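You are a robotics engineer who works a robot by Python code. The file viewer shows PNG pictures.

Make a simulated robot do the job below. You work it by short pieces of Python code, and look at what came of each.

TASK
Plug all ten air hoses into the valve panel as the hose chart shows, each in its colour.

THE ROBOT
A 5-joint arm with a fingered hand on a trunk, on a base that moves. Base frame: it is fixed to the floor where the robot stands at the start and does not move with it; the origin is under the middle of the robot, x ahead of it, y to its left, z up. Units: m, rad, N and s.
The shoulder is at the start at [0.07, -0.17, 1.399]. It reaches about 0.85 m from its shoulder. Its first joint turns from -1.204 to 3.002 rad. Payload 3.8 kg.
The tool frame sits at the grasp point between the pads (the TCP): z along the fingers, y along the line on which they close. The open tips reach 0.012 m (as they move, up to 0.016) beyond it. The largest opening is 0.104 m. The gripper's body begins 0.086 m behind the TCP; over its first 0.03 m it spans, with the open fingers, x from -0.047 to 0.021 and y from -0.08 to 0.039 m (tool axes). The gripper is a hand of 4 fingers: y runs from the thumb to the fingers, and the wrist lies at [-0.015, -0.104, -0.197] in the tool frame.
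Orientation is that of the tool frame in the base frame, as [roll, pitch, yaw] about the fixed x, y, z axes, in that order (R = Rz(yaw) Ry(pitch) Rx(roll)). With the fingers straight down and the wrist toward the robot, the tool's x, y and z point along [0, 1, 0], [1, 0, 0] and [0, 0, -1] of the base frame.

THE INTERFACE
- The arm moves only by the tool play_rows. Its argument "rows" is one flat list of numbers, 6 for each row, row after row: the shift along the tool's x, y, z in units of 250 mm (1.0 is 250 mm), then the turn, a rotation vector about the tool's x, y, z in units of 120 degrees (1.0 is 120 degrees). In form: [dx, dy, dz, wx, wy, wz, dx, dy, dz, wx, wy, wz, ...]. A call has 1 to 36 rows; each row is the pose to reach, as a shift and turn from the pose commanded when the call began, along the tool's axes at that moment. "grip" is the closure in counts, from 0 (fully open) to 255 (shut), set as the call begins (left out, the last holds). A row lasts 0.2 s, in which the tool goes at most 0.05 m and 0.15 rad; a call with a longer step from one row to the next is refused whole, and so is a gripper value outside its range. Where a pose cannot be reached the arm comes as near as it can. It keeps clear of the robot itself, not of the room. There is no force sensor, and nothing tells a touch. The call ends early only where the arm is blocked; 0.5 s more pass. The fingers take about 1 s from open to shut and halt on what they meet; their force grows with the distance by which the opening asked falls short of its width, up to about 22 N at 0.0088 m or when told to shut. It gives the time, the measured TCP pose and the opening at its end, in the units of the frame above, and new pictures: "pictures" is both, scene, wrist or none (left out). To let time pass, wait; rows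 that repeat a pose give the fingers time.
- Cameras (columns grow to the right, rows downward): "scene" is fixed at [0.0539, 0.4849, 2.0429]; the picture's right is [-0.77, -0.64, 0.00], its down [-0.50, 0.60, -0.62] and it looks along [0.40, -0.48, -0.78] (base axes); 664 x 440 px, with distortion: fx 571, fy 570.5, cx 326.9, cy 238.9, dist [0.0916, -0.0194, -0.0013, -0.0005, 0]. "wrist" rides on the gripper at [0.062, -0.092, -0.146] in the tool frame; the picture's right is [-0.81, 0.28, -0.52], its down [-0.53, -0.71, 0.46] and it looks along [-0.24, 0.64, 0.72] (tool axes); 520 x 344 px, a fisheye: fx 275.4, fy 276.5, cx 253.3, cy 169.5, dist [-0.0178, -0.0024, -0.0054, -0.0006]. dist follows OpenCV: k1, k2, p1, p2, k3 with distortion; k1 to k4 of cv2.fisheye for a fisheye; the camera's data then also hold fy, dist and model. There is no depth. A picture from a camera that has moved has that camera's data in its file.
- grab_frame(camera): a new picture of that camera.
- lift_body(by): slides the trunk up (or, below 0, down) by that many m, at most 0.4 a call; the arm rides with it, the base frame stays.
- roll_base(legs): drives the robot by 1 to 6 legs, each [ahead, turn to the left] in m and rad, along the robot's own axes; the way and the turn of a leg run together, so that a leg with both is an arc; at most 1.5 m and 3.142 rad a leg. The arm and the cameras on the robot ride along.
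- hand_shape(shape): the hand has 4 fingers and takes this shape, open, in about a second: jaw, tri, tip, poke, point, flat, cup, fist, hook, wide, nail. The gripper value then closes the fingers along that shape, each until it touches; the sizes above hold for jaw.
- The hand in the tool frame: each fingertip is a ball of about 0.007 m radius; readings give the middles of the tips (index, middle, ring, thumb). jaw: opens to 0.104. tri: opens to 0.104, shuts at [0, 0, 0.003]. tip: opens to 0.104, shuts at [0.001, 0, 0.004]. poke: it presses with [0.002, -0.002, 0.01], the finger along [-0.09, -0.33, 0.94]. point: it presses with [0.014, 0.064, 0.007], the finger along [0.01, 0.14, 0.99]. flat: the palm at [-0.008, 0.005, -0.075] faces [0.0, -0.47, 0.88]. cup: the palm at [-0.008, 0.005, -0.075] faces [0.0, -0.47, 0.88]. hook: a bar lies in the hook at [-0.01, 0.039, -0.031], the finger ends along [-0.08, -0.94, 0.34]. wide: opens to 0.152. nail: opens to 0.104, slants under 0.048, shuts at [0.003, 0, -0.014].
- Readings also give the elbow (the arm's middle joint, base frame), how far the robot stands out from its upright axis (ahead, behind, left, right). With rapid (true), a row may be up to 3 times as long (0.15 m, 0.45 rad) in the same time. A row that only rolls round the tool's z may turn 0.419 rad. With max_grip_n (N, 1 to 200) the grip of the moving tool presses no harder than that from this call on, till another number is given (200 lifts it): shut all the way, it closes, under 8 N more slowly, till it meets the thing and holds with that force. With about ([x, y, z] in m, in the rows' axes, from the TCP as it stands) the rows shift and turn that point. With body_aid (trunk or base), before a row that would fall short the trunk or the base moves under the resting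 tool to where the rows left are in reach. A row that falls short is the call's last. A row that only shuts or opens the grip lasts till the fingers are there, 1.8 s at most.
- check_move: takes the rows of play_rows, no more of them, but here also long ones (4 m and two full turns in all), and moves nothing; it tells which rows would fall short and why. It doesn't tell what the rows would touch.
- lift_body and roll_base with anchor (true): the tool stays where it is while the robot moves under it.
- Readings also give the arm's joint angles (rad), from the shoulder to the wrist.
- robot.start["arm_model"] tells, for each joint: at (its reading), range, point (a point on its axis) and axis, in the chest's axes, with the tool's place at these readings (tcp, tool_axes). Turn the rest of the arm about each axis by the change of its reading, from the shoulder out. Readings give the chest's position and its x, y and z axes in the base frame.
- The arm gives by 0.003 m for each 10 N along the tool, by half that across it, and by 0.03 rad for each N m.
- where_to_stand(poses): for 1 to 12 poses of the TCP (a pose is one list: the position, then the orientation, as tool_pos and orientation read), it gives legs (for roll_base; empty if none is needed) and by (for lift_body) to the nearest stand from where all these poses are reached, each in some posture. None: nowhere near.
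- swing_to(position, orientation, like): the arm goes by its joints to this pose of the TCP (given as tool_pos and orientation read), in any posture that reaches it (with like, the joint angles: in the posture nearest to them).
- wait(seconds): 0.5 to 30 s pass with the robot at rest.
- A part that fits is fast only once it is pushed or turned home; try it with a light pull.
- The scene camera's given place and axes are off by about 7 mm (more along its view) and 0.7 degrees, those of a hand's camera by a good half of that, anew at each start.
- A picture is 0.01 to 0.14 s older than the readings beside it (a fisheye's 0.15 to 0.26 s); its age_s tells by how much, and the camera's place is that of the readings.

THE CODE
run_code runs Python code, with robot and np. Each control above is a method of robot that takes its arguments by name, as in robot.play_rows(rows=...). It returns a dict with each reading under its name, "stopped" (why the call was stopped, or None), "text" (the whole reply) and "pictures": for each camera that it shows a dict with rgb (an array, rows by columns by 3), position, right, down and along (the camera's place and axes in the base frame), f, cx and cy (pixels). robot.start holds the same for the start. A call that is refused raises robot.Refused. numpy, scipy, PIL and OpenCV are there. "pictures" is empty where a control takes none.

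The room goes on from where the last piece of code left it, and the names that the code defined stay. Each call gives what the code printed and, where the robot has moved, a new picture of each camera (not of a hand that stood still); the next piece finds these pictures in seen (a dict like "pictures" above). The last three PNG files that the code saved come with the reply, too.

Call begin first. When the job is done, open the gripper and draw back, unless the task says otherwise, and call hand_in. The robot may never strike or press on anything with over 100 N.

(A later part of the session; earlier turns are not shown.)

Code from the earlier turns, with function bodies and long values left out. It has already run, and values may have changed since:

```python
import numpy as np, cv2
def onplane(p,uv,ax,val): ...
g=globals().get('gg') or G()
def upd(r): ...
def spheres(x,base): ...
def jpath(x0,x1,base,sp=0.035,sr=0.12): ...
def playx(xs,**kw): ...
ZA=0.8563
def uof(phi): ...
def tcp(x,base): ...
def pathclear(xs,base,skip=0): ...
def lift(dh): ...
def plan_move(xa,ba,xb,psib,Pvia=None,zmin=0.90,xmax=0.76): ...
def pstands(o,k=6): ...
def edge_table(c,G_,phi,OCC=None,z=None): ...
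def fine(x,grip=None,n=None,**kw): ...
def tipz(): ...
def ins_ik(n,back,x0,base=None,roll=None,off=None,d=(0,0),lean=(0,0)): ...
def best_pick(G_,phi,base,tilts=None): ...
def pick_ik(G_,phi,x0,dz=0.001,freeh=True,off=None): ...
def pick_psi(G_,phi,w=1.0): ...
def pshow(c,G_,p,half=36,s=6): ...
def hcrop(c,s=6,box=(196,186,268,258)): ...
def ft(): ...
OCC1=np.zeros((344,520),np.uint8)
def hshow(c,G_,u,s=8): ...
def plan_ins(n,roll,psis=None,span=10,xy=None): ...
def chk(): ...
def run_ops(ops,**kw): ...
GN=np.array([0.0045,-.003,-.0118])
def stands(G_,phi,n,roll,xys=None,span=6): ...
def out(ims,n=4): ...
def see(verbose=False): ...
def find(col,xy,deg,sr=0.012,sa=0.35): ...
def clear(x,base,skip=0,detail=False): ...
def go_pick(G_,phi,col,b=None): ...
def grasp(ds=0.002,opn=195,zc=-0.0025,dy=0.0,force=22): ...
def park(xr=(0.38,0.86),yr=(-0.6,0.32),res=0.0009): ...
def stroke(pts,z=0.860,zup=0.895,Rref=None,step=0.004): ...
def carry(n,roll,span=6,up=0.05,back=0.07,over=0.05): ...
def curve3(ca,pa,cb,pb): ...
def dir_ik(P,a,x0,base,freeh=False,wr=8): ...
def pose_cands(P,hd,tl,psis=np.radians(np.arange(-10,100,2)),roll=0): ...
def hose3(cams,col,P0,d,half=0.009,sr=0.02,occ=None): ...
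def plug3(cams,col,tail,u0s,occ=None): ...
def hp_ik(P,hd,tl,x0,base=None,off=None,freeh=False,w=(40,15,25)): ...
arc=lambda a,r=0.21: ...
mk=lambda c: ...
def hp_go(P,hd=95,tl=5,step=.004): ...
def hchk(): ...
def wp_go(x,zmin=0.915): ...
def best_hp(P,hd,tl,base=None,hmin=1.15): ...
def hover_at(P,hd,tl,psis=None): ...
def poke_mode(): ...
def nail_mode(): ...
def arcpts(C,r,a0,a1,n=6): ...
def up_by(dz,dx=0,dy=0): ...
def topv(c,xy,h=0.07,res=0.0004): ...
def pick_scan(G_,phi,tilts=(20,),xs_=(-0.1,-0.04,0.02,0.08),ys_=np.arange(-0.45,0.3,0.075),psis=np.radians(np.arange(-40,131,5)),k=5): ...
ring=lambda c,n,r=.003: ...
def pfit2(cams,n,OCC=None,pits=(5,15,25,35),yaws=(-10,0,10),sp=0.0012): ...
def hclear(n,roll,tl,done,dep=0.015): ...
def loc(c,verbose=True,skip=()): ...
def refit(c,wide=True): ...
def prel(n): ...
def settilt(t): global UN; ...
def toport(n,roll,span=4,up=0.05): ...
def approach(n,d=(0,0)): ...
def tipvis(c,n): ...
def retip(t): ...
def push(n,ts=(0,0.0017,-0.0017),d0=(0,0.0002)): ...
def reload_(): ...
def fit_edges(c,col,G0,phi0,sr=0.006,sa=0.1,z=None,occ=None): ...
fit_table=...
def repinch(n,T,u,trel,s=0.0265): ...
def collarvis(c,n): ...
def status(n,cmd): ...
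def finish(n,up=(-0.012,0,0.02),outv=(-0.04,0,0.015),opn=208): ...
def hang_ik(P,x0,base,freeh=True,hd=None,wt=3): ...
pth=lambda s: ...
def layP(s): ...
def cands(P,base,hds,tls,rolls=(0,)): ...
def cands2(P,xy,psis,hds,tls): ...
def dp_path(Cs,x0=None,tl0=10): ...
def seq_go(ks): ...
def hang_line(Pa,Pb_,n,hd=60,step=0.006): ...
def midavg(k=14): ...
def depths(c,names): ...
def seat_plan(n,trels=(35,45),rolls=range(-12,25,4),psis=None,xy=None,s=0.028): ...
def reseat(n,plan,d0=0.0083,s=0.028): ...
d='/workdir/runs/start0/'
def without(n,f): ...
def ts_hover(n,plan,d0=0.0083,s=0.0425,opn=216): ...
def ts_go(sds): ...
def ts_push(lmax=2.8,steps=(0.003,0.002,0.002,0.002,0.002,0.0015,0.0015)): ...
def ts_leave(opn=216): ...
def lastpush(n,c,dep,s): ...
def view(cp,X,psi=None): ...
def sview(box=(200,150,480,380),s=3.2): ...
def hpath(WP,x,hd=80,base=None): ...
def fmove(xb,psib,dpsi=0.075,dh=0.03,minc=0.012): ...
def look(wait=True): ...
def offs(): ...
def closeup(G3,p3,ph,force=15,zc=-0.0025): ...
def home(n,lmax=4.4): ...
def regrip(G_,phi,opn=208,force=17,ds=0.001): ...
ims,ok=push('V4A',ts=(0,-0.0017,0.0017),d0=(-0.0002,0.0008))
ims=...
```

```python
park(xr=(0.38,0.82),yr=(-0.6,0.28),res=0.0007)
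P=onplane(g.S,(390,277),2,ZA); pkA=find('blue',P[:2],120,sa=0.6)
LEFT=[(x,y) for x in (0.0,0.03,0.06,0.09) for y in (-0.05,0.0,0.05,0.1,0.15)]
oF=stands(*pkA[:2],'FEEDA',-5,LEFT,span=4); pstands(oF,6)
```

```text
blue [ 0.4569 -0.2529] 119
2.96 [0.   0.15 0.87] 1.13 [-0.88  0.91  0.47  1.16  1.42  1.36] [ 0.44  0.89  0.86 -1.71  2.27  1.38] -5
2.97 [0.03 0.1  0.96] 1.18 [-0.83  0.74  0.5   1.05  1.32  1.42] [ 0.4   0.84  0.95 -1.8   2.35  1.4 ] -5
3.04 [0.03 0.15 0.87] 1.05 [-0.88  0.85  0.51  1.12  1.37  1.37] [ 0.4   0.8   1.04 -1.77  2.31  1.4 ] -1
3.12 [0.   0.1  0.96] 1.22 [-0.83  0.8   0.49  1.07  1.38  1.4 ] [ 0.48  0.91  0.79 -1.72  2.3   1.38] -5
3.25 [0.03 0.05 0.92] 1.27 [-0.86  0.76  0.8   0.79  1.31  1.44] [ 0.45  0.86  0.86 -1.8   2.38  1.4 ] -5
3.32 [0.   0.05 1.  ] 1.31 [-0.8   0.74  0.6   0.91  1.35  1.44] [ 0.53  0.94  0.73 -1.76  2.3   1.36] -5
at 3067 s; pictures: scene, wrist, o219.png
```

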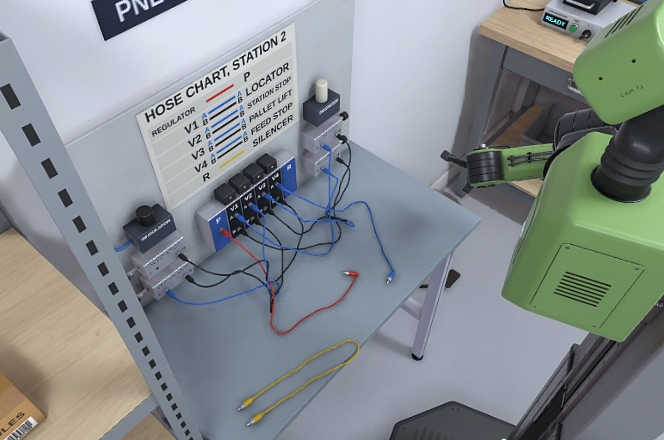

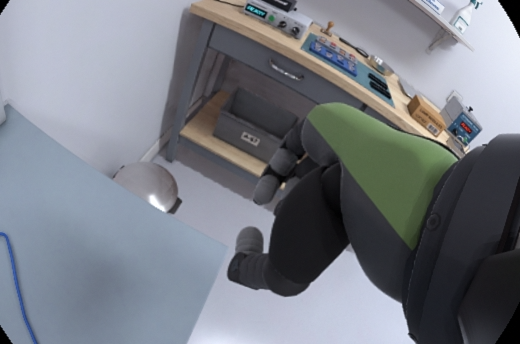

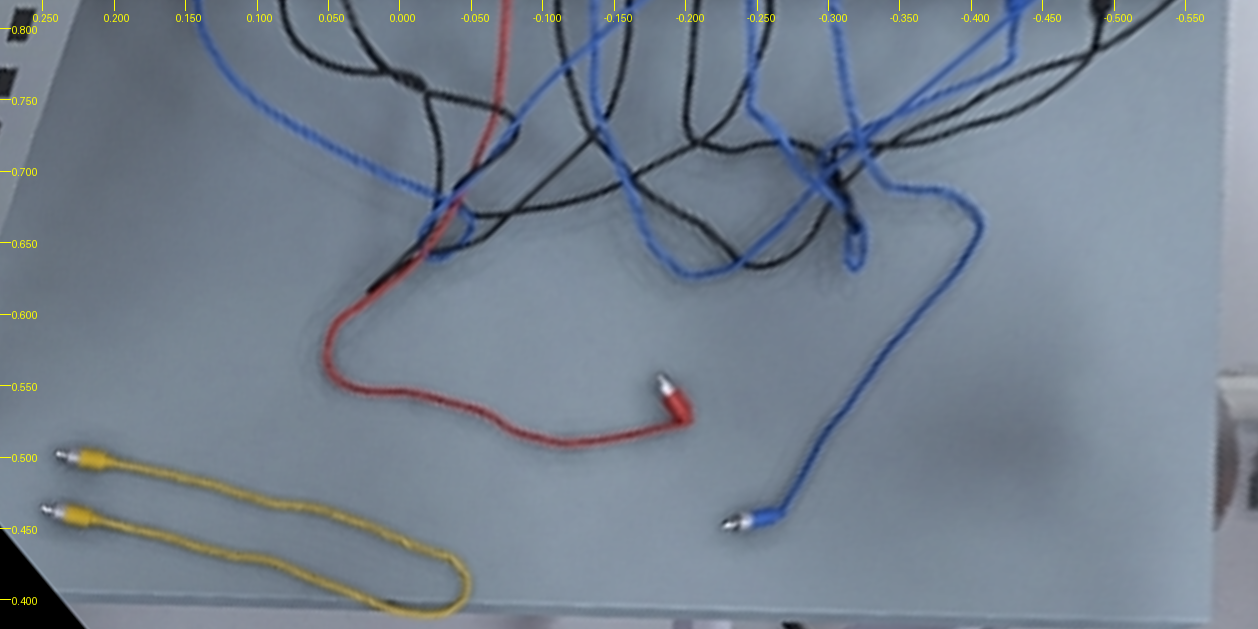

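```python
pkA=(pkA[0],np.radians(102),'blue'); oF=stands(*pkA[:2],'FEEDA',-5,[(0.03,0.1),(0.03,0.13),(0.02,0.15),(0.05,0.1),(0.05,0.14)],span=3); pstands(oF,5)
ims=[go_pick(*pkA,oF[0][1])]; out(ims); print(g.base,g.x.round(2))
```

```text
2.99 [0.03 0.13 0.83] 1.13 [-0.72  0.75  0.51  0.89  1.44  1.44] [ 0.37  0.83  0.97 -1.77  2.35  1.41] -5
3.22 [0.02 0.15 0.79] 1.13 [-0.76  0.82  0.58  0.87  1.48  1.42] [ 0.37  0.84  0.86 -1.66  2.34  1.43] -5
3.38 [0.05 0.14 0.83] 1.09 [-0.72  0.72  0.47  0.92  1.41  1.44] [ 0.33  0.76  0.99 -1.7   2.4   1.46] -2
3.39 [0.05 0.1  0.7 ] 1.18 [-0.81  0.8   0.92  0.6   1.4   1.44] [ 0.33  0.79  0.95 -1.76  2.42  1.44] -5
3.57 [0.03 0.1  0.74] 1.13 [-0.79  0.8   0.84  0.65  1.43  1.44] [ 0.43  0.82  0.99 -1.8   2.34  1.4 ] -2
legs [[0.0, -0.19], [-0.2, 0.0], [0.0, 0.94], [0.35, 0.0], [0.0, -0.22]]
move latlatltalatlattal clear 0.061 box [ 0.46 -0.29  0.92] [0.51 0.03 1.07]
plug [ 0.4583 -0.2529  0.8563] 104.5 moved [1.4 0.1 0. ]
[0.0267 0.1327 0.832 ] [-0.66  0.75  0.3   0.95  1.43  1.47]
at 3090 s; pictures: scene, wrist, o220.png
```

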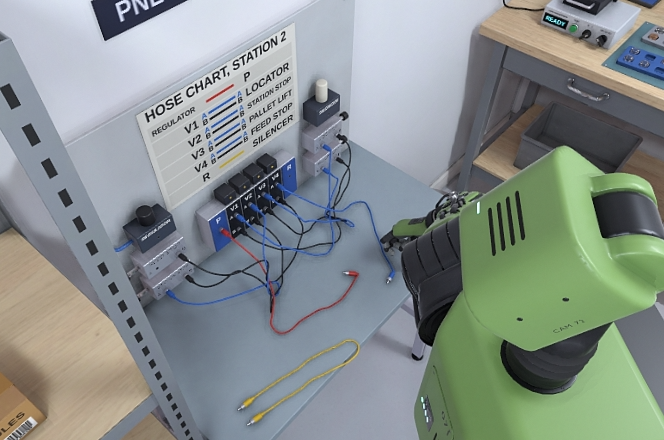

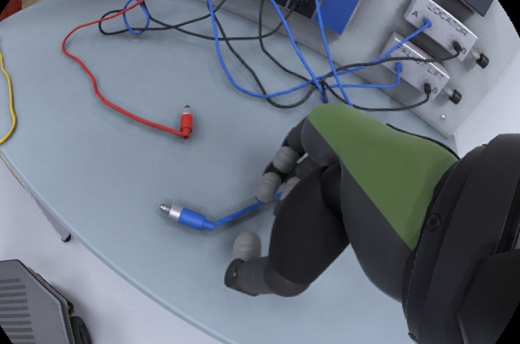

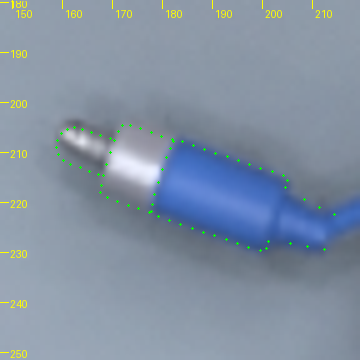

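```python
ims=grasp(ds=0.002,opn=202,force=17); out(ims)
```

```text
refit [-0.4 -0.3  0. ] -0.7
down [-0.   0.   0.  -0.   2.1 -0.2] [0.8581, 0.8597]
down2 [0.8561, 0.8576]
shut idx [  3.8  10.  -16.8] th [  3.5 -12.1 -17.6] gap 22.1 G [  6.7  -2.9 -13.8] tilt 18.6 yaw 5.6 tip [31.2 -0.3 -5.5]
priors [  6.1  -3.1 -11.2] [  6.1  -2.4 -11.9]
up idx [  3.7   9.7 -14. ] th [  2.3 -12.3 -15.2] gap 22.1 G [  5.9  -2.8 -11.3] tilt 27.1 yaw 6.1 tip [28.9 -0.   0.5]
at 3101 s; pictures: scene, wrist, o221.png
```

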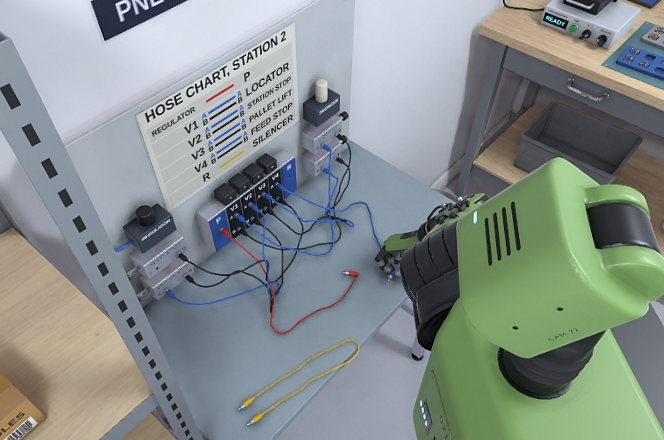

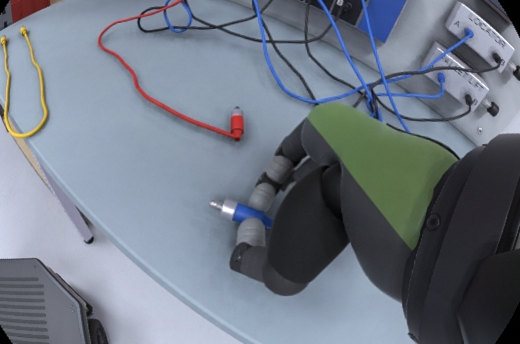

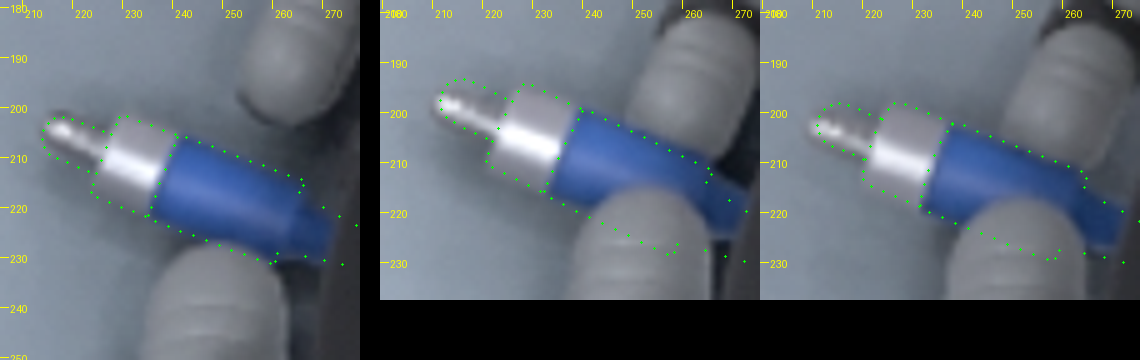

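```python
lib53='''
g.via=None
def move(xb,psib=None,minc=0.012,dry=False,**kw):
    psib=g.base[2] if psib is None else psib
    for via in (g.via,None,(0,0,0.06),(-0.06,0,0.04),(-0.1,0,0.08)):
        ops,cl,T=plan_move(g.x,g.base,np.array(xb),psib,via,**kw)
        if cl>minc and T[:,2].min()>min(0.89,g.p[2]-.01,T[-1,2]-.005) and T[:,0].max()<max(0.775,g.p[0]+.01,T[-1,0]+.005): break
    else: raise Exception('no path %s %s %s'%(cl,T.min(0),T.max(0)))
    g.via=None; print('move',''.join(o[0] for o in ops),'clear %.3f'%cl,'box',T.min(0).round(2),T.max(0).round(2))
    if not dry: run_ops(ops)
'''
open(d+'lib53.py','w').write(lib53); exec(lib53)
t=np.radians(22); g.uh=np.array([np.cos(t),0,np.sin(t)]); g.via=(-0.04,0,0.09)
ims=carry('FEEDA',-4,span=4); out(ims+[sview((150,150,400,360),3)])
```

```text
1.43 1.15 [ 0.3102  0.7952  0.8909 -1.6366  2.442   1.4579] (-8, -4.0, -2.6, 0.013)
move altaltaltaltaltalt clear 0.021 box [ 0.45 -0.24  0.94] [0.66 0.16 1.1 ]
Traceback (most recent call last):
  File "code344", line 14, in <module>
    ims=carry('FEEDA',-4,span=4); out(ims+[sview((150,150,400,360),3)])
Exception: no way in
at 3127 s; pictures: scene, wrist
```

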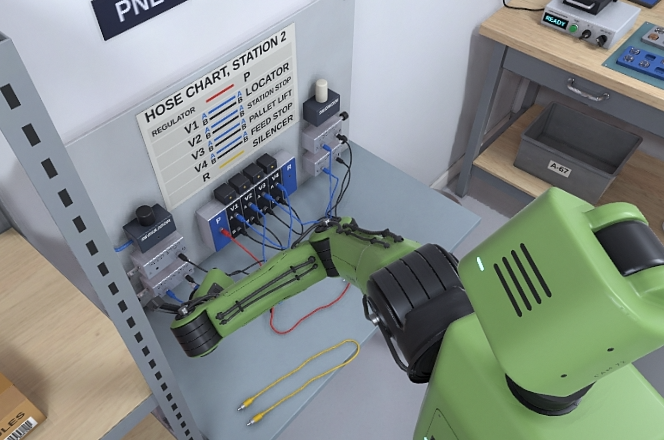

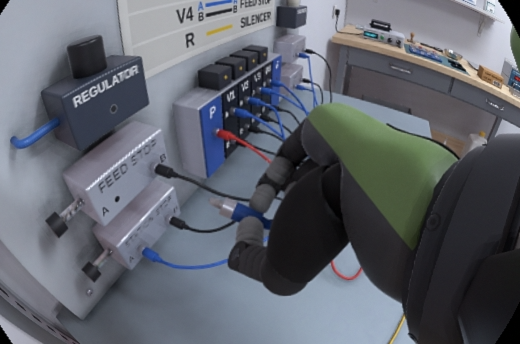

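```python
c=see(True); im=refit(c); n='FEEDA'
for bk in (0.08,0.05,0.02,-0.012):
    x,e,r=ins_ik(n,bk,g.x,off=offs()); dd=clear(x,g.base,2,True); k=int(dd.argmin()); print(bk,x.round(2),round(e,1),round(r),round(clear(x,g.base,2),3),k,spheres(x,g.base)[0][k].round(3))
print(g.base,g.x.round(2),ft()); out([im])
```

```text
loc 2 [-0.2  1.  -0.6] hand G [ 6.5 -2.3 -9.6] tilt 15.5 yaw 0.2 tip [31.6 -2.2 -2.6]
0.08 [ 0.16  0.74  1.21 -1.97  2.45  1.46] 0.0 -11 -0.015 11 [0.637 0.301 1.163]
0.05 [ 0.24  0.76  1.07 -1.87  2.4   1.46] 0.0 -9 -0.009 11 [0.666 0.295 1.167]
0.02 [ 0.33  0.77  0.91 -1.75  2.36  1.46] 0.0 -7 -0.001 11 [0.696 0.287 1.173]
-0.012 [ 0.46  0.79  0.7  -1.6   2.3   1.46] 0.0 -3 0.012 11 [0.728 0.274 1.181]
[0.0279 0.1316 1.146 ] [-0.25  0.86  1.79 -1.97  2.76  1.46] idx [  3.7   9.7 -14. ] th [  4.6 -12.3 -14.6] gap 22.0
at 3128 s; pictures: scene, wrist, o222.png
```

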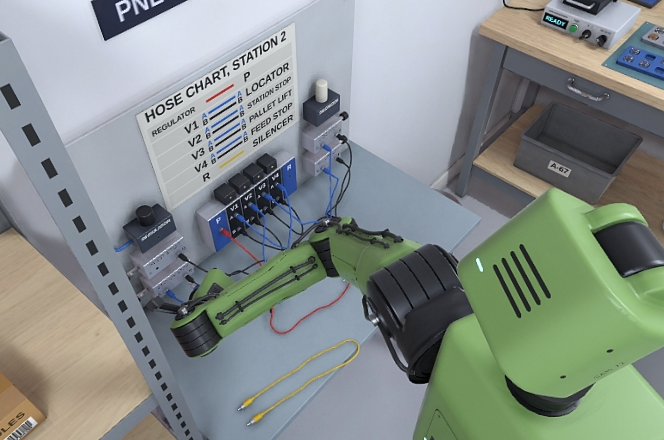

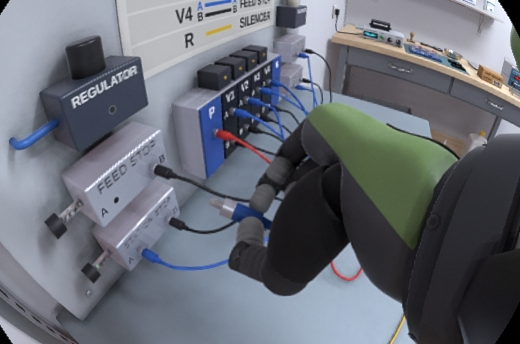

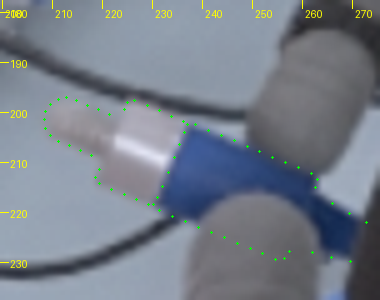

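```python
for G_ in ((0.63,0.17),(0.66,0.18),(0.60,0.17)):
    for ph in (0,20,40):
        o=pick_psi(np.array([*G_,ZA]),np.radians(ph),2.0); print(G_,ph,[(round(float(a[0]),2),round(float(a[1]),2),a[2].round(2).tolist()) for a in o[:1]])
g.uh=np.array([np.cos(.37),0,np.sin(.37)]); Gk=g.Gh.copy(); g.Gh=GN.copy()
for r in (0,4,8):
    o=plan_ins('FEEDA',r,span=2); print(r,[(round(float(a[1]),2),a[2].round(2).tolist(),a[4],round(clear(a[3],np.r_[g.base[:2],a[1]]),3)) for a in o[:2]])
g.Gh=Gk
```

```text
(0.63, 0.17) 0 [(0.77, 1.15, [-0.05, 0.58, 1.29, -1.7, 2.74, 1.41])]
(0.63, 0.17) 20 [(0.82, 1.15, [-0.24, 0.67, 1.57, -1.61, 2.57, 1.38])]
(0.63, 0.17) 40 [(0.88, 1.15, [-0.43, 0.77, 1.7, -1.39, 2.44, 1.37])]
(0.66, 0.18) 0 [(0.88, 1.15, [0.04, 0.61, 1.19, -1.67, 2.68, 1.4])]
(0.66, 0.18) 20 [(0.88, 1.15, [-0.16, 0.68, 1.43, -1.54, 2.51, 1.38])]
(0.66, 0.18) 40 [(0.92, 1.15, [-0.32, 0.75, 1.56, -1.33, 2.36, 1.38])]
(0.6, 0.17) 0 [(1.37, 1.12, [-0.11, 0.58, 1.54, -1.88, 2.74, 1.37])]
(0.6, 0.17) 20 [(0.79, 1.15, [-0.32, 0.67, 1.71, -1.7, 2.61, 1.36])]
(0.6, 0.17) 40 [(0.91, 1.19, [-0.54, 0.79, 1.8, -1.43, 2.55, 1.36])]
0 [(1.08, [0.37, 0.76, 0.97, -1.68, 2.39, 1.44], (-4, -0.0, 1.2, 0.015), np.float64(0.009)), (1.12, [0.36, 0.75, 0.83, -1.55, 2.43, 1.48], (-4, -0.0, 1.4, 0.015), np.float64(0.008))]
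4 [(1.01, [0.42, 0.73, 1.06, -1.72, 2.35, 1.42], (1, 4.0, 5.0, 0.013), np.float64(0.021)), (1.05, [0.4, 0.72, 0.91, -1.58, 2.4, 1.47], (1, 4.0, 5.2, 0.013), np.float64(0.021))]
8 [(0.98, [0.44, 0.68, 0.98, -1.61, 2.37, 1.45], (5, 8.0, 9.0, 0.009), np.float64(0.034)), (0.94, [0.48, 0.7, 1.14, -1.78, 2.31, 1.39], (5, 8.0, 8.9, 0.009), np.float64(0.035))]
at 3128 s; pictures: none, as the robot has not moved
```

```python
G_=np.array([0.64,0.175,ZA]); v=best_pick(G_,np.radians(3),g.base); xw=np.r_[v[1][:5],g.x[5]]; xs=jpath(g.x,xw,g.base,0.022,0.09); print(pathclear(xs,g.base),tcp(xw,g.base))
if pathclear(xs,g.base)>0.01:
    playx(xs); chk(); ims=regrip(G_[:2],np.radians(3),ds=0.001); out(ims)
```

```text
0.015336678088737954 [0.6405 0.18   0.9242]
lies [ 4.  -3.5  0. ] 9.1
down [ 0.  -0.   0.   0.2  1.9 -0. ] [0.8571, 0.859]
shut idx [  5.1   9.1 -15.5] th [  3.3 -12.3 -15.7] gap 21.5 G [  5.1  -2.8 -12.9] tilt 19.2 yaw -4.4 tip [29.5 -4.8 -4.4]
priors [  4.1  -3.7 -11.1] [  4.1  -3.6 -11.1]
up idx [  4.3   9.  -12.5] th [  2.2 -14.  -15.1] gap 23.2 G [  4.9  -3.5 -11.8] tilt 23.0 yaw -5.7 tip [28.7 -6.1 -1.6]
at 3145 s; pictures: scene, wrist, o223.png
```

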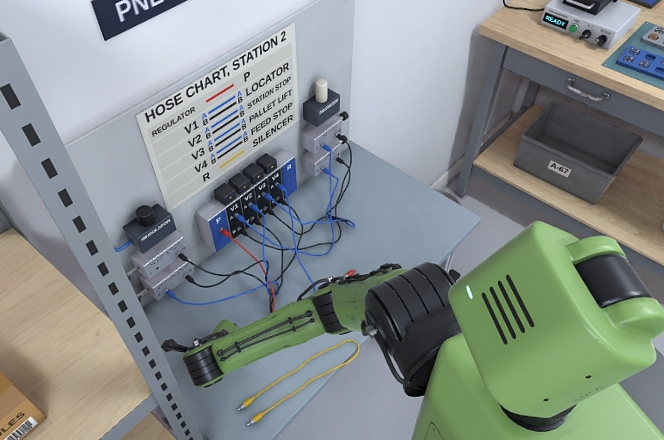

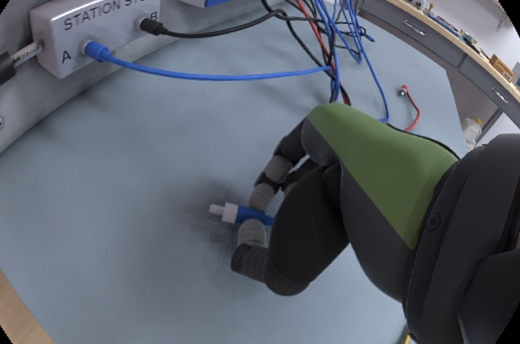

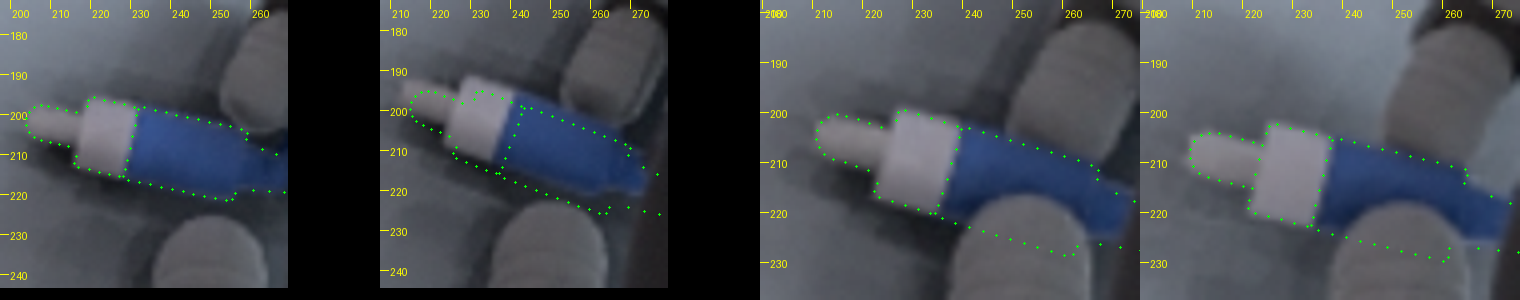

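```python
ims=toport('FEEDA',4,span=2); print(ft()); out(ims+[hshow(g.c,g.Gh,g.uh,5)])
```

```text
1.1 1.01 [ 0.4047  0.736   1.0773 -1.7253  2.3677  1.4182] (1, 4.0, 5.0, 0.013)
move tal clear 0.047 box [0.64 0.09 0.95] [0.67 0.16 1.13]
loc 2 [-0.5  0.  -0.6] hand G [  5.   -2.3 -10.2] tilt 23.3 yaw -2.9 tip [28.9 -3.6  0. ]
tip [-50.6   2.7  -3.6] axis [ 3.1 -1. ] gap 21.5
final roll 6.2 clear 0.013 err 0.00 elbow 0.99
loc: no ports
hand G [  5.2  -2.3 -10. ] tilt 21.1 yaw -3.0 tip [29.4 -3.7 -0.6]
loc 2 [-0.4 -0.  -0.2] hand G [  5.2  -2.3 -10. ] tilt 21.3 yaw -3.4 tip [29.4 -3.8 -0.5]
loc: no ports
tip [-3.5  0.2  0.6] axis [-0.  0.] gap 21.5
idx [  4.3   9.  -12.5] th [  3.9 -12.4 -14.6] gap 21.5
at 3159 s; pictures: scene, wrist, o224.png
```

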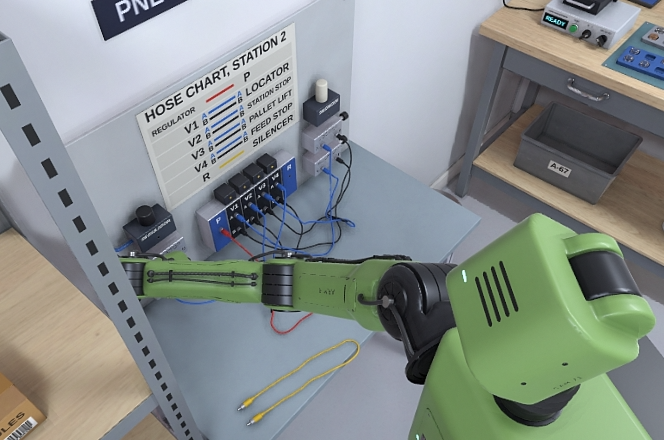

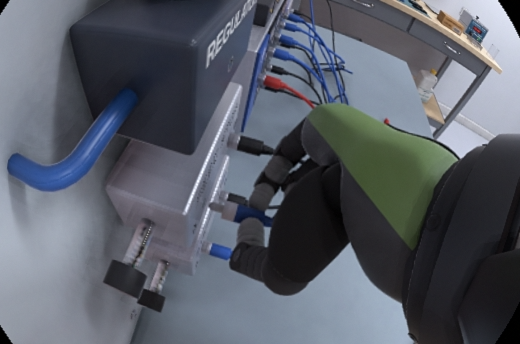

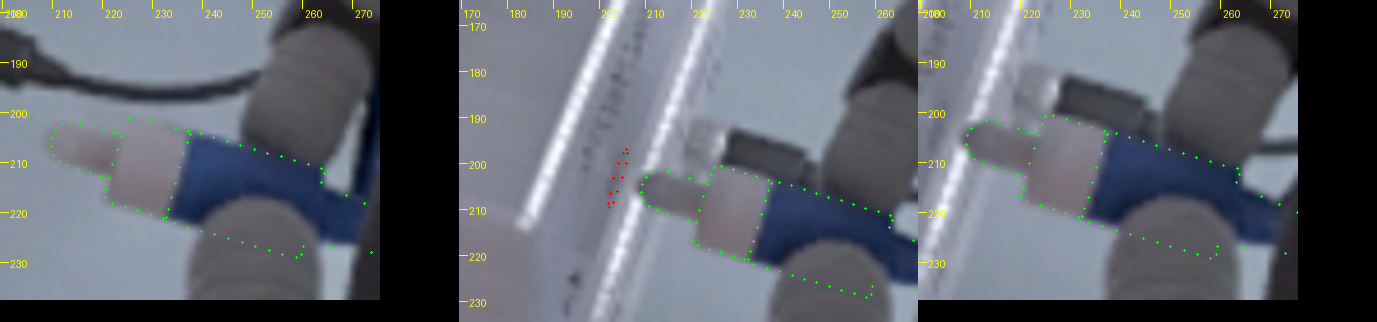

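```python
g.u0=g.uh.copy(); ims,ok=push('FEEDA',ts=(-0.0007,-0.002,0.0012),d0=(0,0.0006))
if ok: ims+=finish('FEEDA')
out(ims)
```

```text
cmd 3.8 hand [ 2.2 -1.  -0.3] slip 0.8 side 0.0 depth 1.4 lean 0.2 gap 22.0
cmd 6.3 hand [3.6 0.5 0.1] slip 2.8 side 0.0 depth 0.9 lean 0.8 gap 20.0
not entered at -0.0007
hand G [  4.1  -2.3 -10.5] tilt 21.6 yaw 0.2 tip [28.2 -2.2 -0.9]
cmd 3.8 hand [ 2.9 -0.1  0.8] slip 0.5 side -0.5 depth 2.4 lean 0.5 gap 22.3
cmd 6.3 hand [ 4.8 -0.3  1.6] slip 1.7 side -0.5 depth 3.0 lean 0.8 gap 20.5
pivot roll 4.2 -> 5.5
cmd 9.3 hand [ 5.9  1.  -0.3] slip 2.0 side 0.5 depth 3.9 lean 1.3 gap 20.5
cmd 12.3 hand [7.6 1.2 0.2] slip 2.5 side -0.5 depth 5.1 lean 1.8 gap 20.8
cmd 14.3 hand [8.5 1.5 1. ] slip 2.8 side 0.0 depth 5.7 lean 2.2 gap 20.8
cmd 16.3 hand [12.2  1.9  1.8] slip 2.5 side 2.5 depth 9.7 lean 1.7 gap 21.1
cmd 18.3 hand [12.5  1.6  1.9] slip 2.8 side 1.5 depth 9.8 lean 2.3 gap 19.5
cmd 20.1 hand [13.2  1.9  2. ] slip 3.3 side 0.5 depth 9.9 lean 3.0 gap 19.5
cmd 21.9 hand [14.5  1.3  1.7] slip 5.0 side -1.0 depth 9.5 lean 2.9 gap 20.9
est cmd 23.7 hand [16.3  1.7  1.8] slip 5.0 side -1.0 depth 11.3 lean 3.3 gap 20.4
cmd 13.6 hand [14.3  1.   1. ] slip 4.8 side 0.5 depth 9.5 lean -0.3 gap 19.9
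loc 1 [-0.8 -0.1 -0.2] FEEDA depth 9.2 mm
at 3187 s; pictures: scene, wrist, o225.png
```

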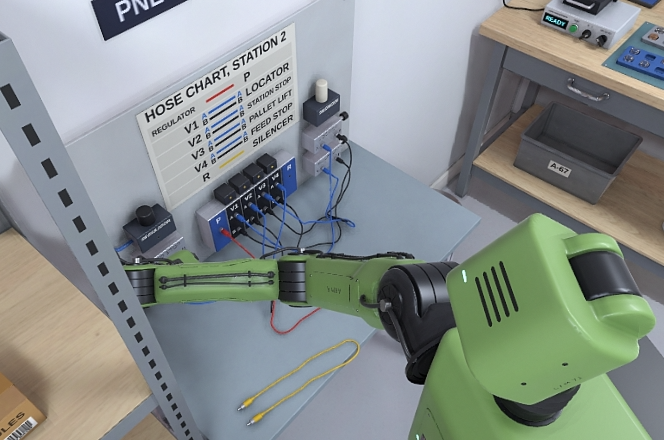

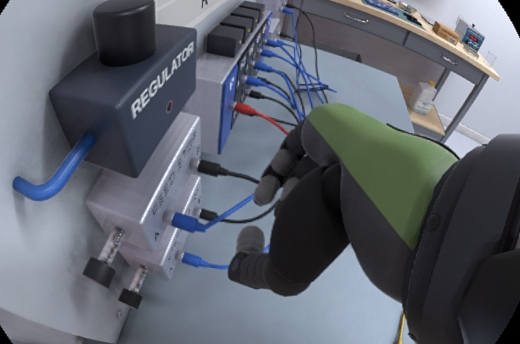

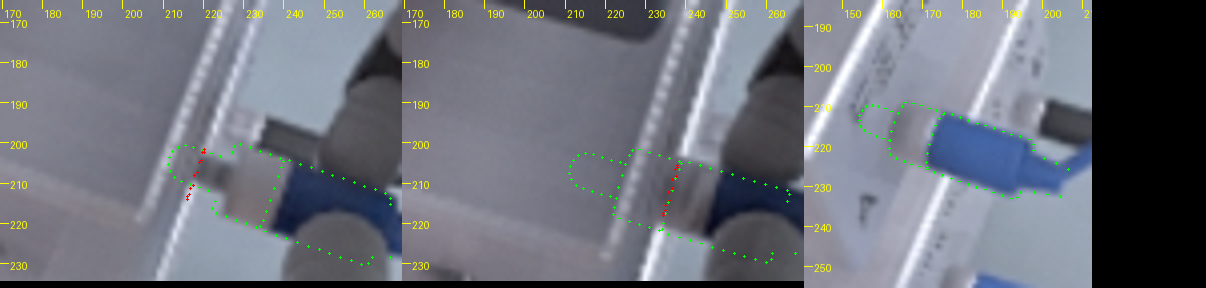

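```python
park(xr=(0.38,0.82),yr=(-0.6,0.28),res=0.0007); print(g.base)
```

```text
[0.0293 0.1305 0.304 ]
at 3192 s; pictures: scene, wrist, o226.png
```

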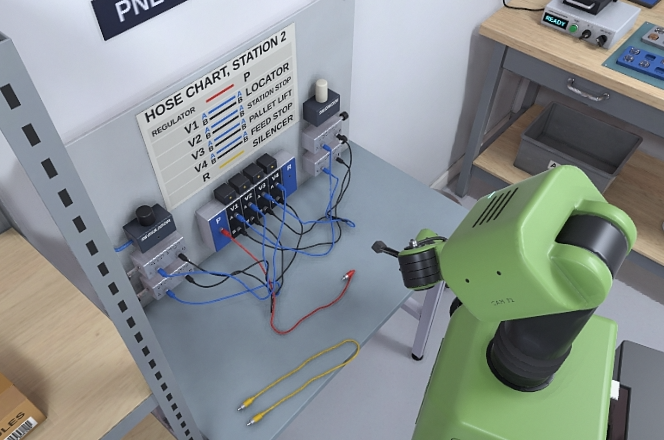

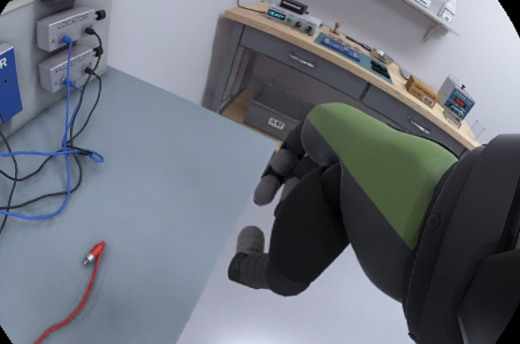

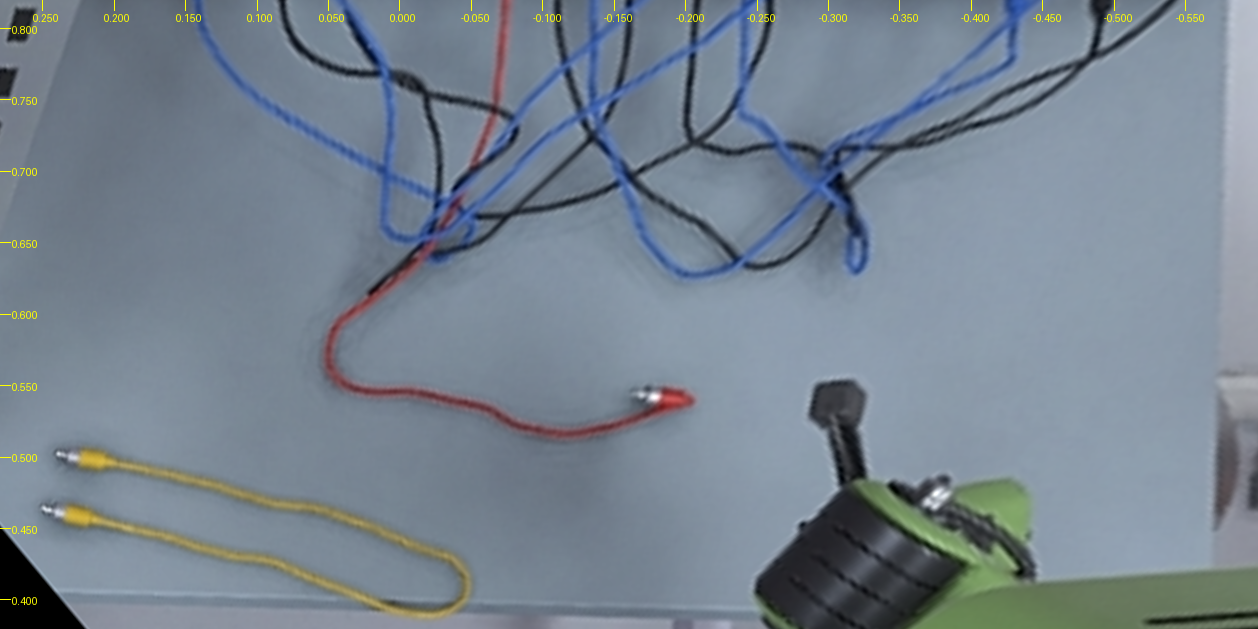

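```python
hover_at((0.535,-0.235,0.93),70,0,psis=np.radians(np.arange(10,50,6))); c=see()
G1,p1=fit_table(c,'red',(0.542,-0.187),np.radians(85),sr=0.006,occ=OCC1); G2,p2=edge_table(c,G1,p1,OCC1); print(G2,np.degrees(p2),g.base)
out([topv(c,(0.54,-0.17),h=0.06,res=0.00022),pshow(c,G2,p2)])
```

```text
hover 0.59 [-0.89  1.13  1.54 -0.54  1.9   1.46] [ 0.   0.   0.3 -0.2]
move taltaltal clear 0.060 box [ 0.4  -0.23  0.92] [ 0.54 -0.16  1.06]
[ 0.5406 -0.1898  0.8563] 84.16967872980622 [0.0256 0.1326 0.589 ]
at 3203 s; pictures: scene, wrist, o227.png
```

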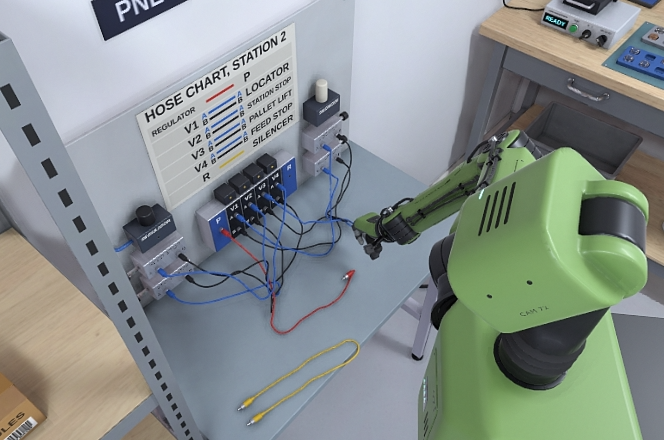

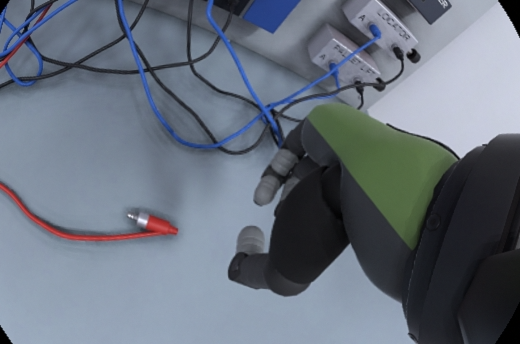

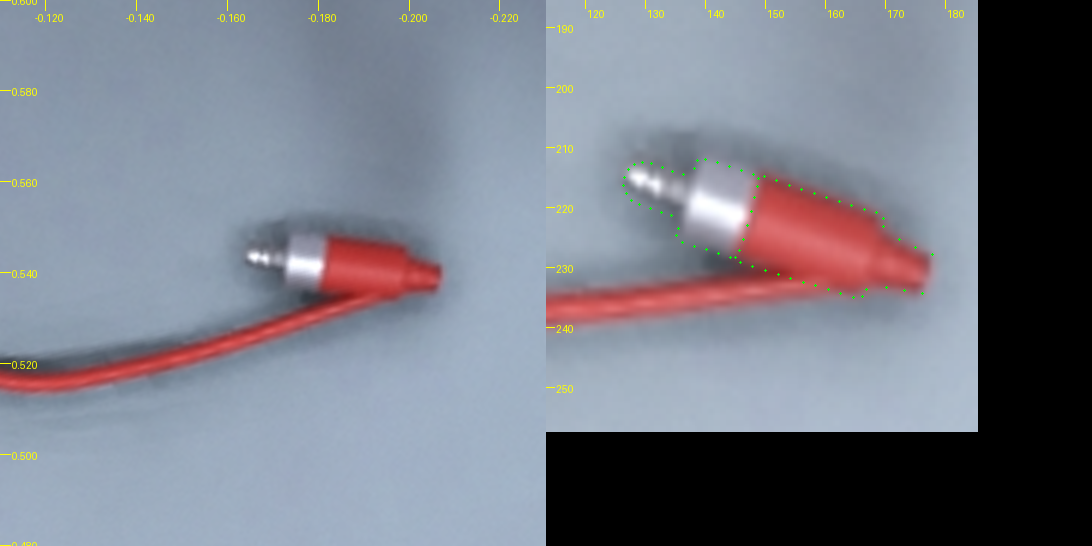

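```python
poke_mode(); C=G2[:2]-0.0175*uof(p2)[:2]
pts=[(0.5335,-0.155),(0.534,-0.167)]+arcpts(C,0.033,85,28,6)
stroke(pts,z=0.859); up_by(0.035,-0.02,-0.05); nail_mode(); upd(robot.wait(seconds=2)); c=see(); out([topv(c,(0.545,-0.19),h=0.07,res=0.00025)])
```

```text
stroke clear 0.067 lean 0..4
at 3223 s; pictures: scene, wrist, o228.png
```

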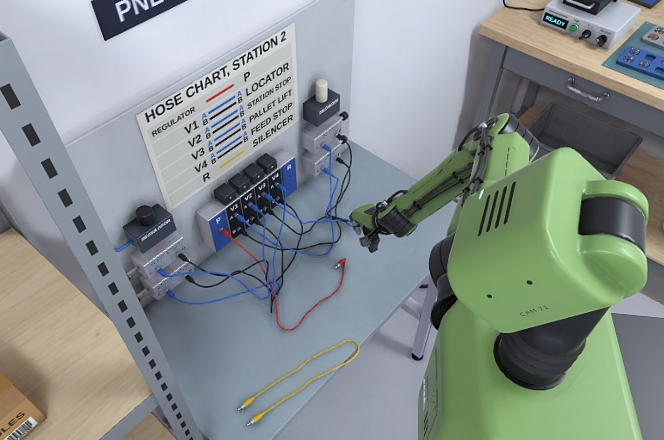

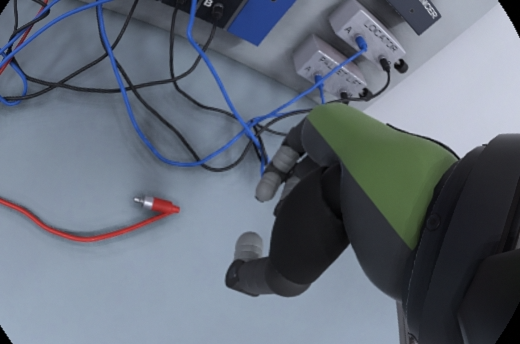

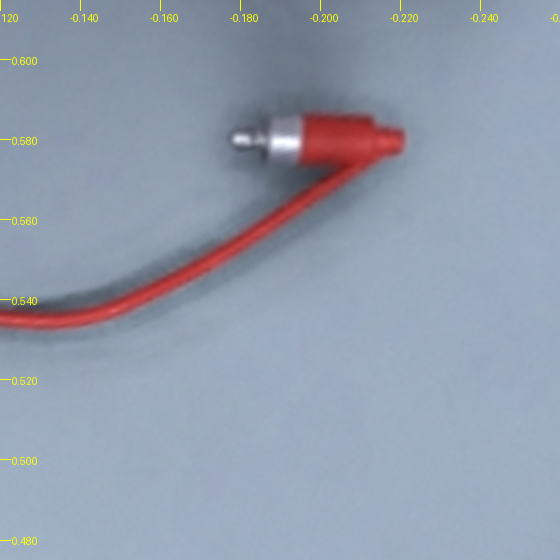

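```python
G1,p1=fit_table(c,'red',(0.58,-0.204),np.radians(90),sr=0.004,occ=OCC1); pkR=(*edge_table(c,G1,p1,OCC1),'red'); print(pkR[0],np.degrees(pkR[1]))
o=pick_psi(*pkR[:2],1.0); print([(round(float(a[0]),2),round(float(a[1]),2),a[2].round(2).tolist()) for a in o[:2]])
ims=[go_pick(*pkR,(g.base[0],g.base[1],o[0][1]))]; out(ims+[topv(g.c,(0.575,-0.19),h=0.05,res=0.00025)])
```

```text
[ 0.5796 -0.2038  0.8563] 90.33641584393052
[(1.72, 0.0, [-0.63, 2.29, 1.71, 0.25, 2.55, 1.03]), (1.74, 1.33, [2.75, 2.37, 0.95, -1.7, -1.26, 1.28])]
move taltaltaltal clear 0.119 box [ 0.48 -0.32  0.98] [ 0.59 -0.24  1.09]
plug [ 0.5808 -0.2044  0.8563] 85.9 moved [ 1.2 -0.5  0. ]
at 3244 s; pictures: scene, wrist, o229.png
```

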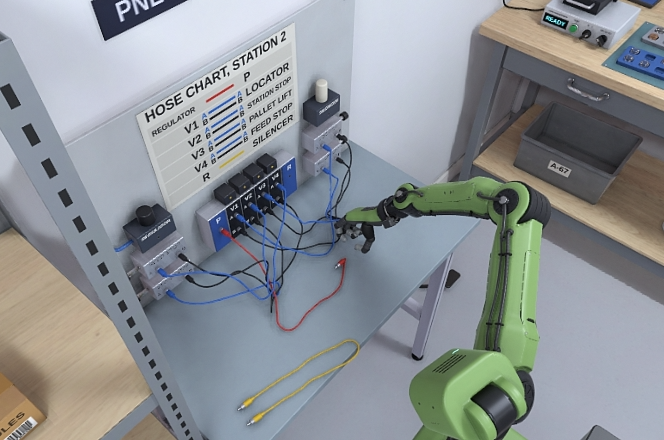

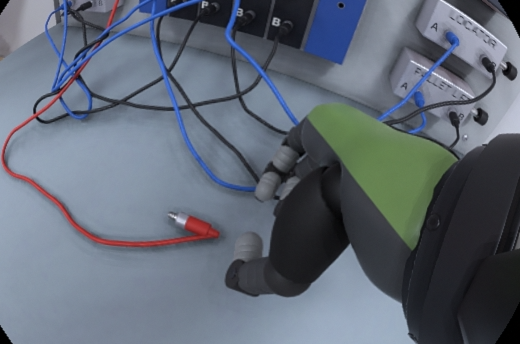

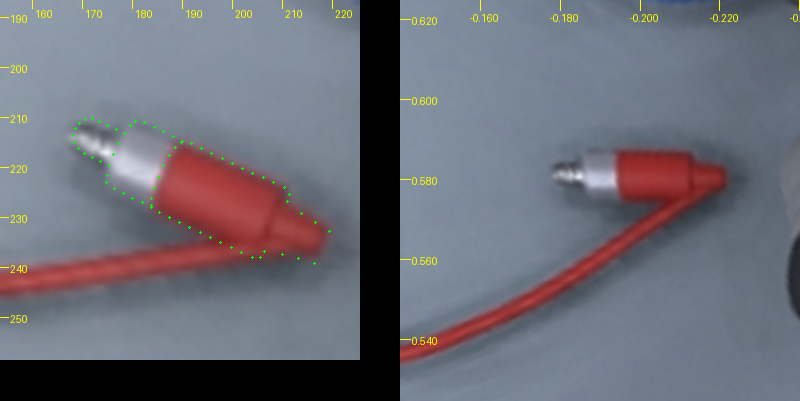

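```python
settilt(11); G2=np.array([0.5808,-0.2042,ZA]); p2=np.radians(89.5); u=uof(p2); upd(robot.play_rows(rows=[0]*6,grip=216)); look()
Gn=G2+0.029*u; x,e=pick_ik(Gn,p2,np.r_[g.x[:5],g.x[5]-0.04],dz=0,off=offs()); print(x.round(2),e.round(1),g.x.round(2))
if x[5]>g.x[5]-0.025: lift(x[5]+0.03-g.x[5])
playx(jpath(g.x,np.r_[x[:5],g.x[5]],g.base,0.015,0.08)); lift(x[5]+0.009-g.x[5]); c=look(); ims=[hcrop(c,4,(200,170,310,270))]
fine(pick_ik(Gn,p2,g.x,dz=0.0008,freeh=False,off=offs())[0]); c=look(); print(tipz()); ims.append(hcrop(c,4,(200,170,310,270)))
x,e=pick_ik(G2+0.001*u,p2,g.x,dz=0.0008,freeh=False,off=offs()); playx(jpath(g.x,x,g.base,0.003,0.03)); c=look(); print(e.round(1),tipz(),ft()); ims.append(hcrop(c,4,(200,170,310,270))); out(ims)
```

```text
[-0.74  2.44  1.85 -0.05  2.58  1.08] [ 0. -0. -0.  0. -0.  0.] [-0.63  2.21  1.6   0.38  2.48  1.07]
[0.8573, 0.8583]
[ 0.   0.  -0.  -0.  -0.2  0. ] [0.8569, 0.8578] idx [  2.8  14.8 -13.9] th [  2.1 -15.8 -15. ] gap 30.6
at 3254 s; pictures: scene, wrist, o230.png
```

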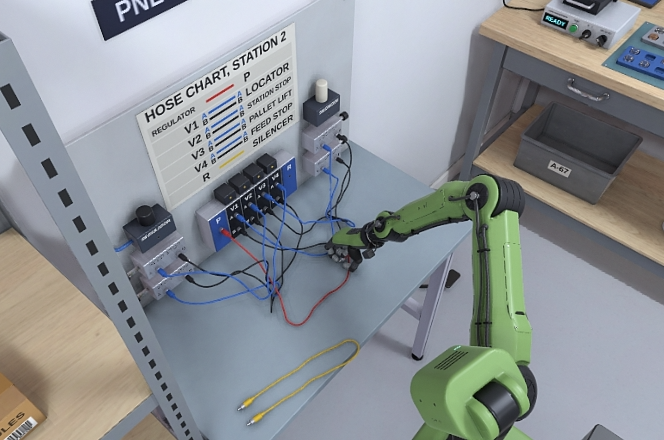

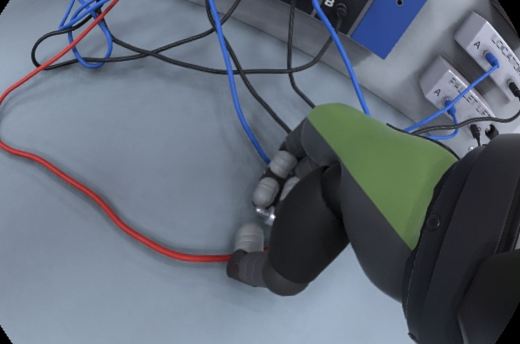

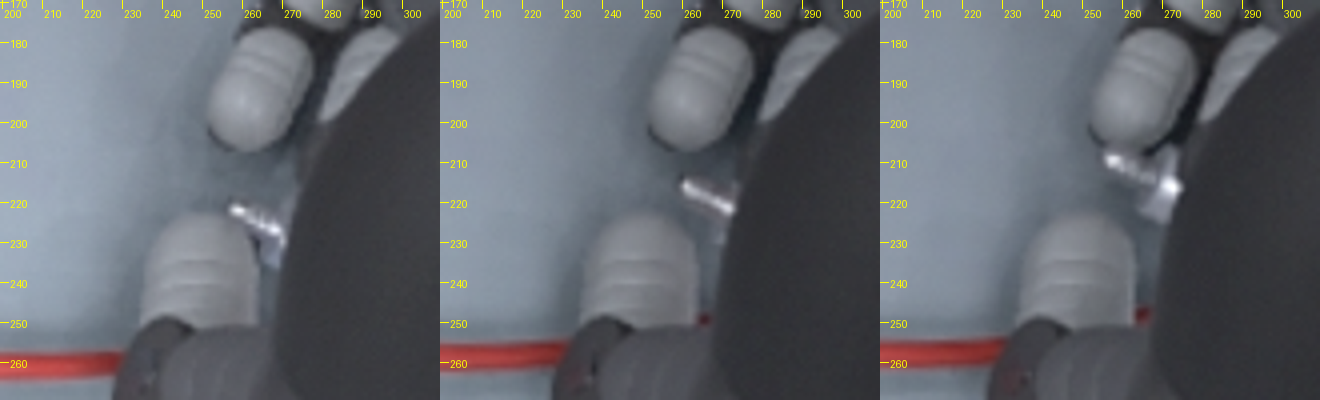

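```python
lift(0.035); hp_go((0.572,-0.265,0.895),90,11,step=.01); c=look()
G1,p1=fit_table(c,'red',(0.583,-0.229),np.radians(88),sr=0.006,occ=OCC1); G2,p2=edge_table(c,G1,p1,OCC1); print(G2,np.degrees(p2))
out([topv(c,(0.57,-0.2),h=0.05,res=0.0002),pshow(c,G2,p2)])
```

```text
[ 0.5861 -0.2299  0.8563] 89.22842088893191
at 3257 s; pictures: scene, wrist, o231.png
```

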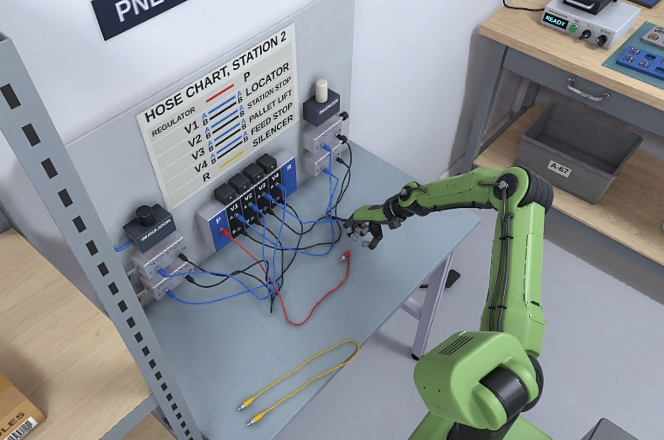

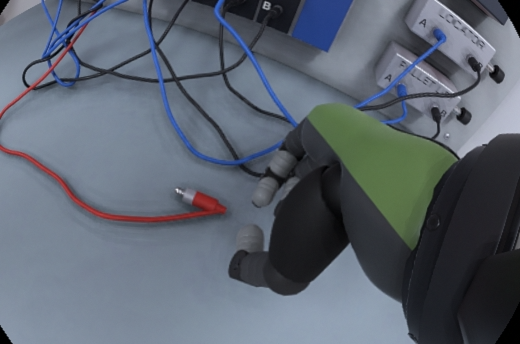

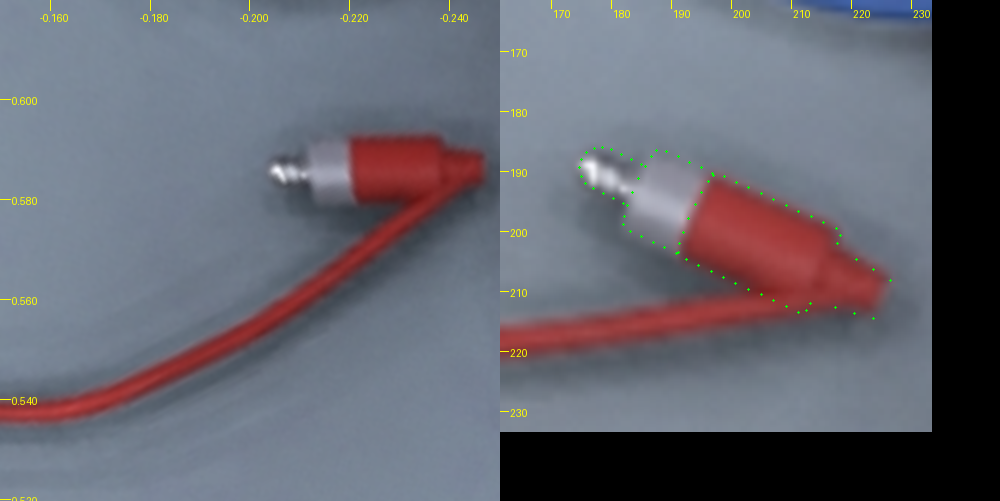

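```python
upd(robot.play_rows(rows=[0]*6*3,grip=255,max_grip_n=5)); Pc=np.array([0.5705,-0.2095,0.8572]); look()
print(hp_go(Pc+[0,0,0.03],103,8,step=.01)); look(); print(hp_go(Pc+[0,0,0.011],103,8,step=.006)); c=look(); ims=[hcrop(c,3.5,(190,160,310,270))]
hp_go(Pc,103,8,step=.003); c=look(); print(tipz(),ft()); ims.append(hcrop(c,3.5,(190,160,310,270)))
for k,gr in enumerate((235,215,195,175,158)):
    x,e=hp_ik(Pc+(k+1)*np.array([-0.004,-0.0016,0]),103,8,g.x,off=offs(),w=(20,5,8)); playx([(g.x+x)/2,x],grip=gr,max_grip_n=200)
    if k in(1,4): c=look(); ims.append(hcrop(c,3.5,(190,160,310,270)))
print(ft()); out(ims)
```

```text
[ 0.   0.2  2.9 -0.8]
[ 0.   0.5  6.2 -1.7]
[0.8583, 0.8608] idx [  3.8   2.7 -13.8] th [  2.1  -7.8 -16.2] gap 10.9
idx [  0.6  27.  -13. ] th [  3.8 -27.2 -15.6] gap 54.4
at 3272 s; pictures: scene, wrist, o232.png
```

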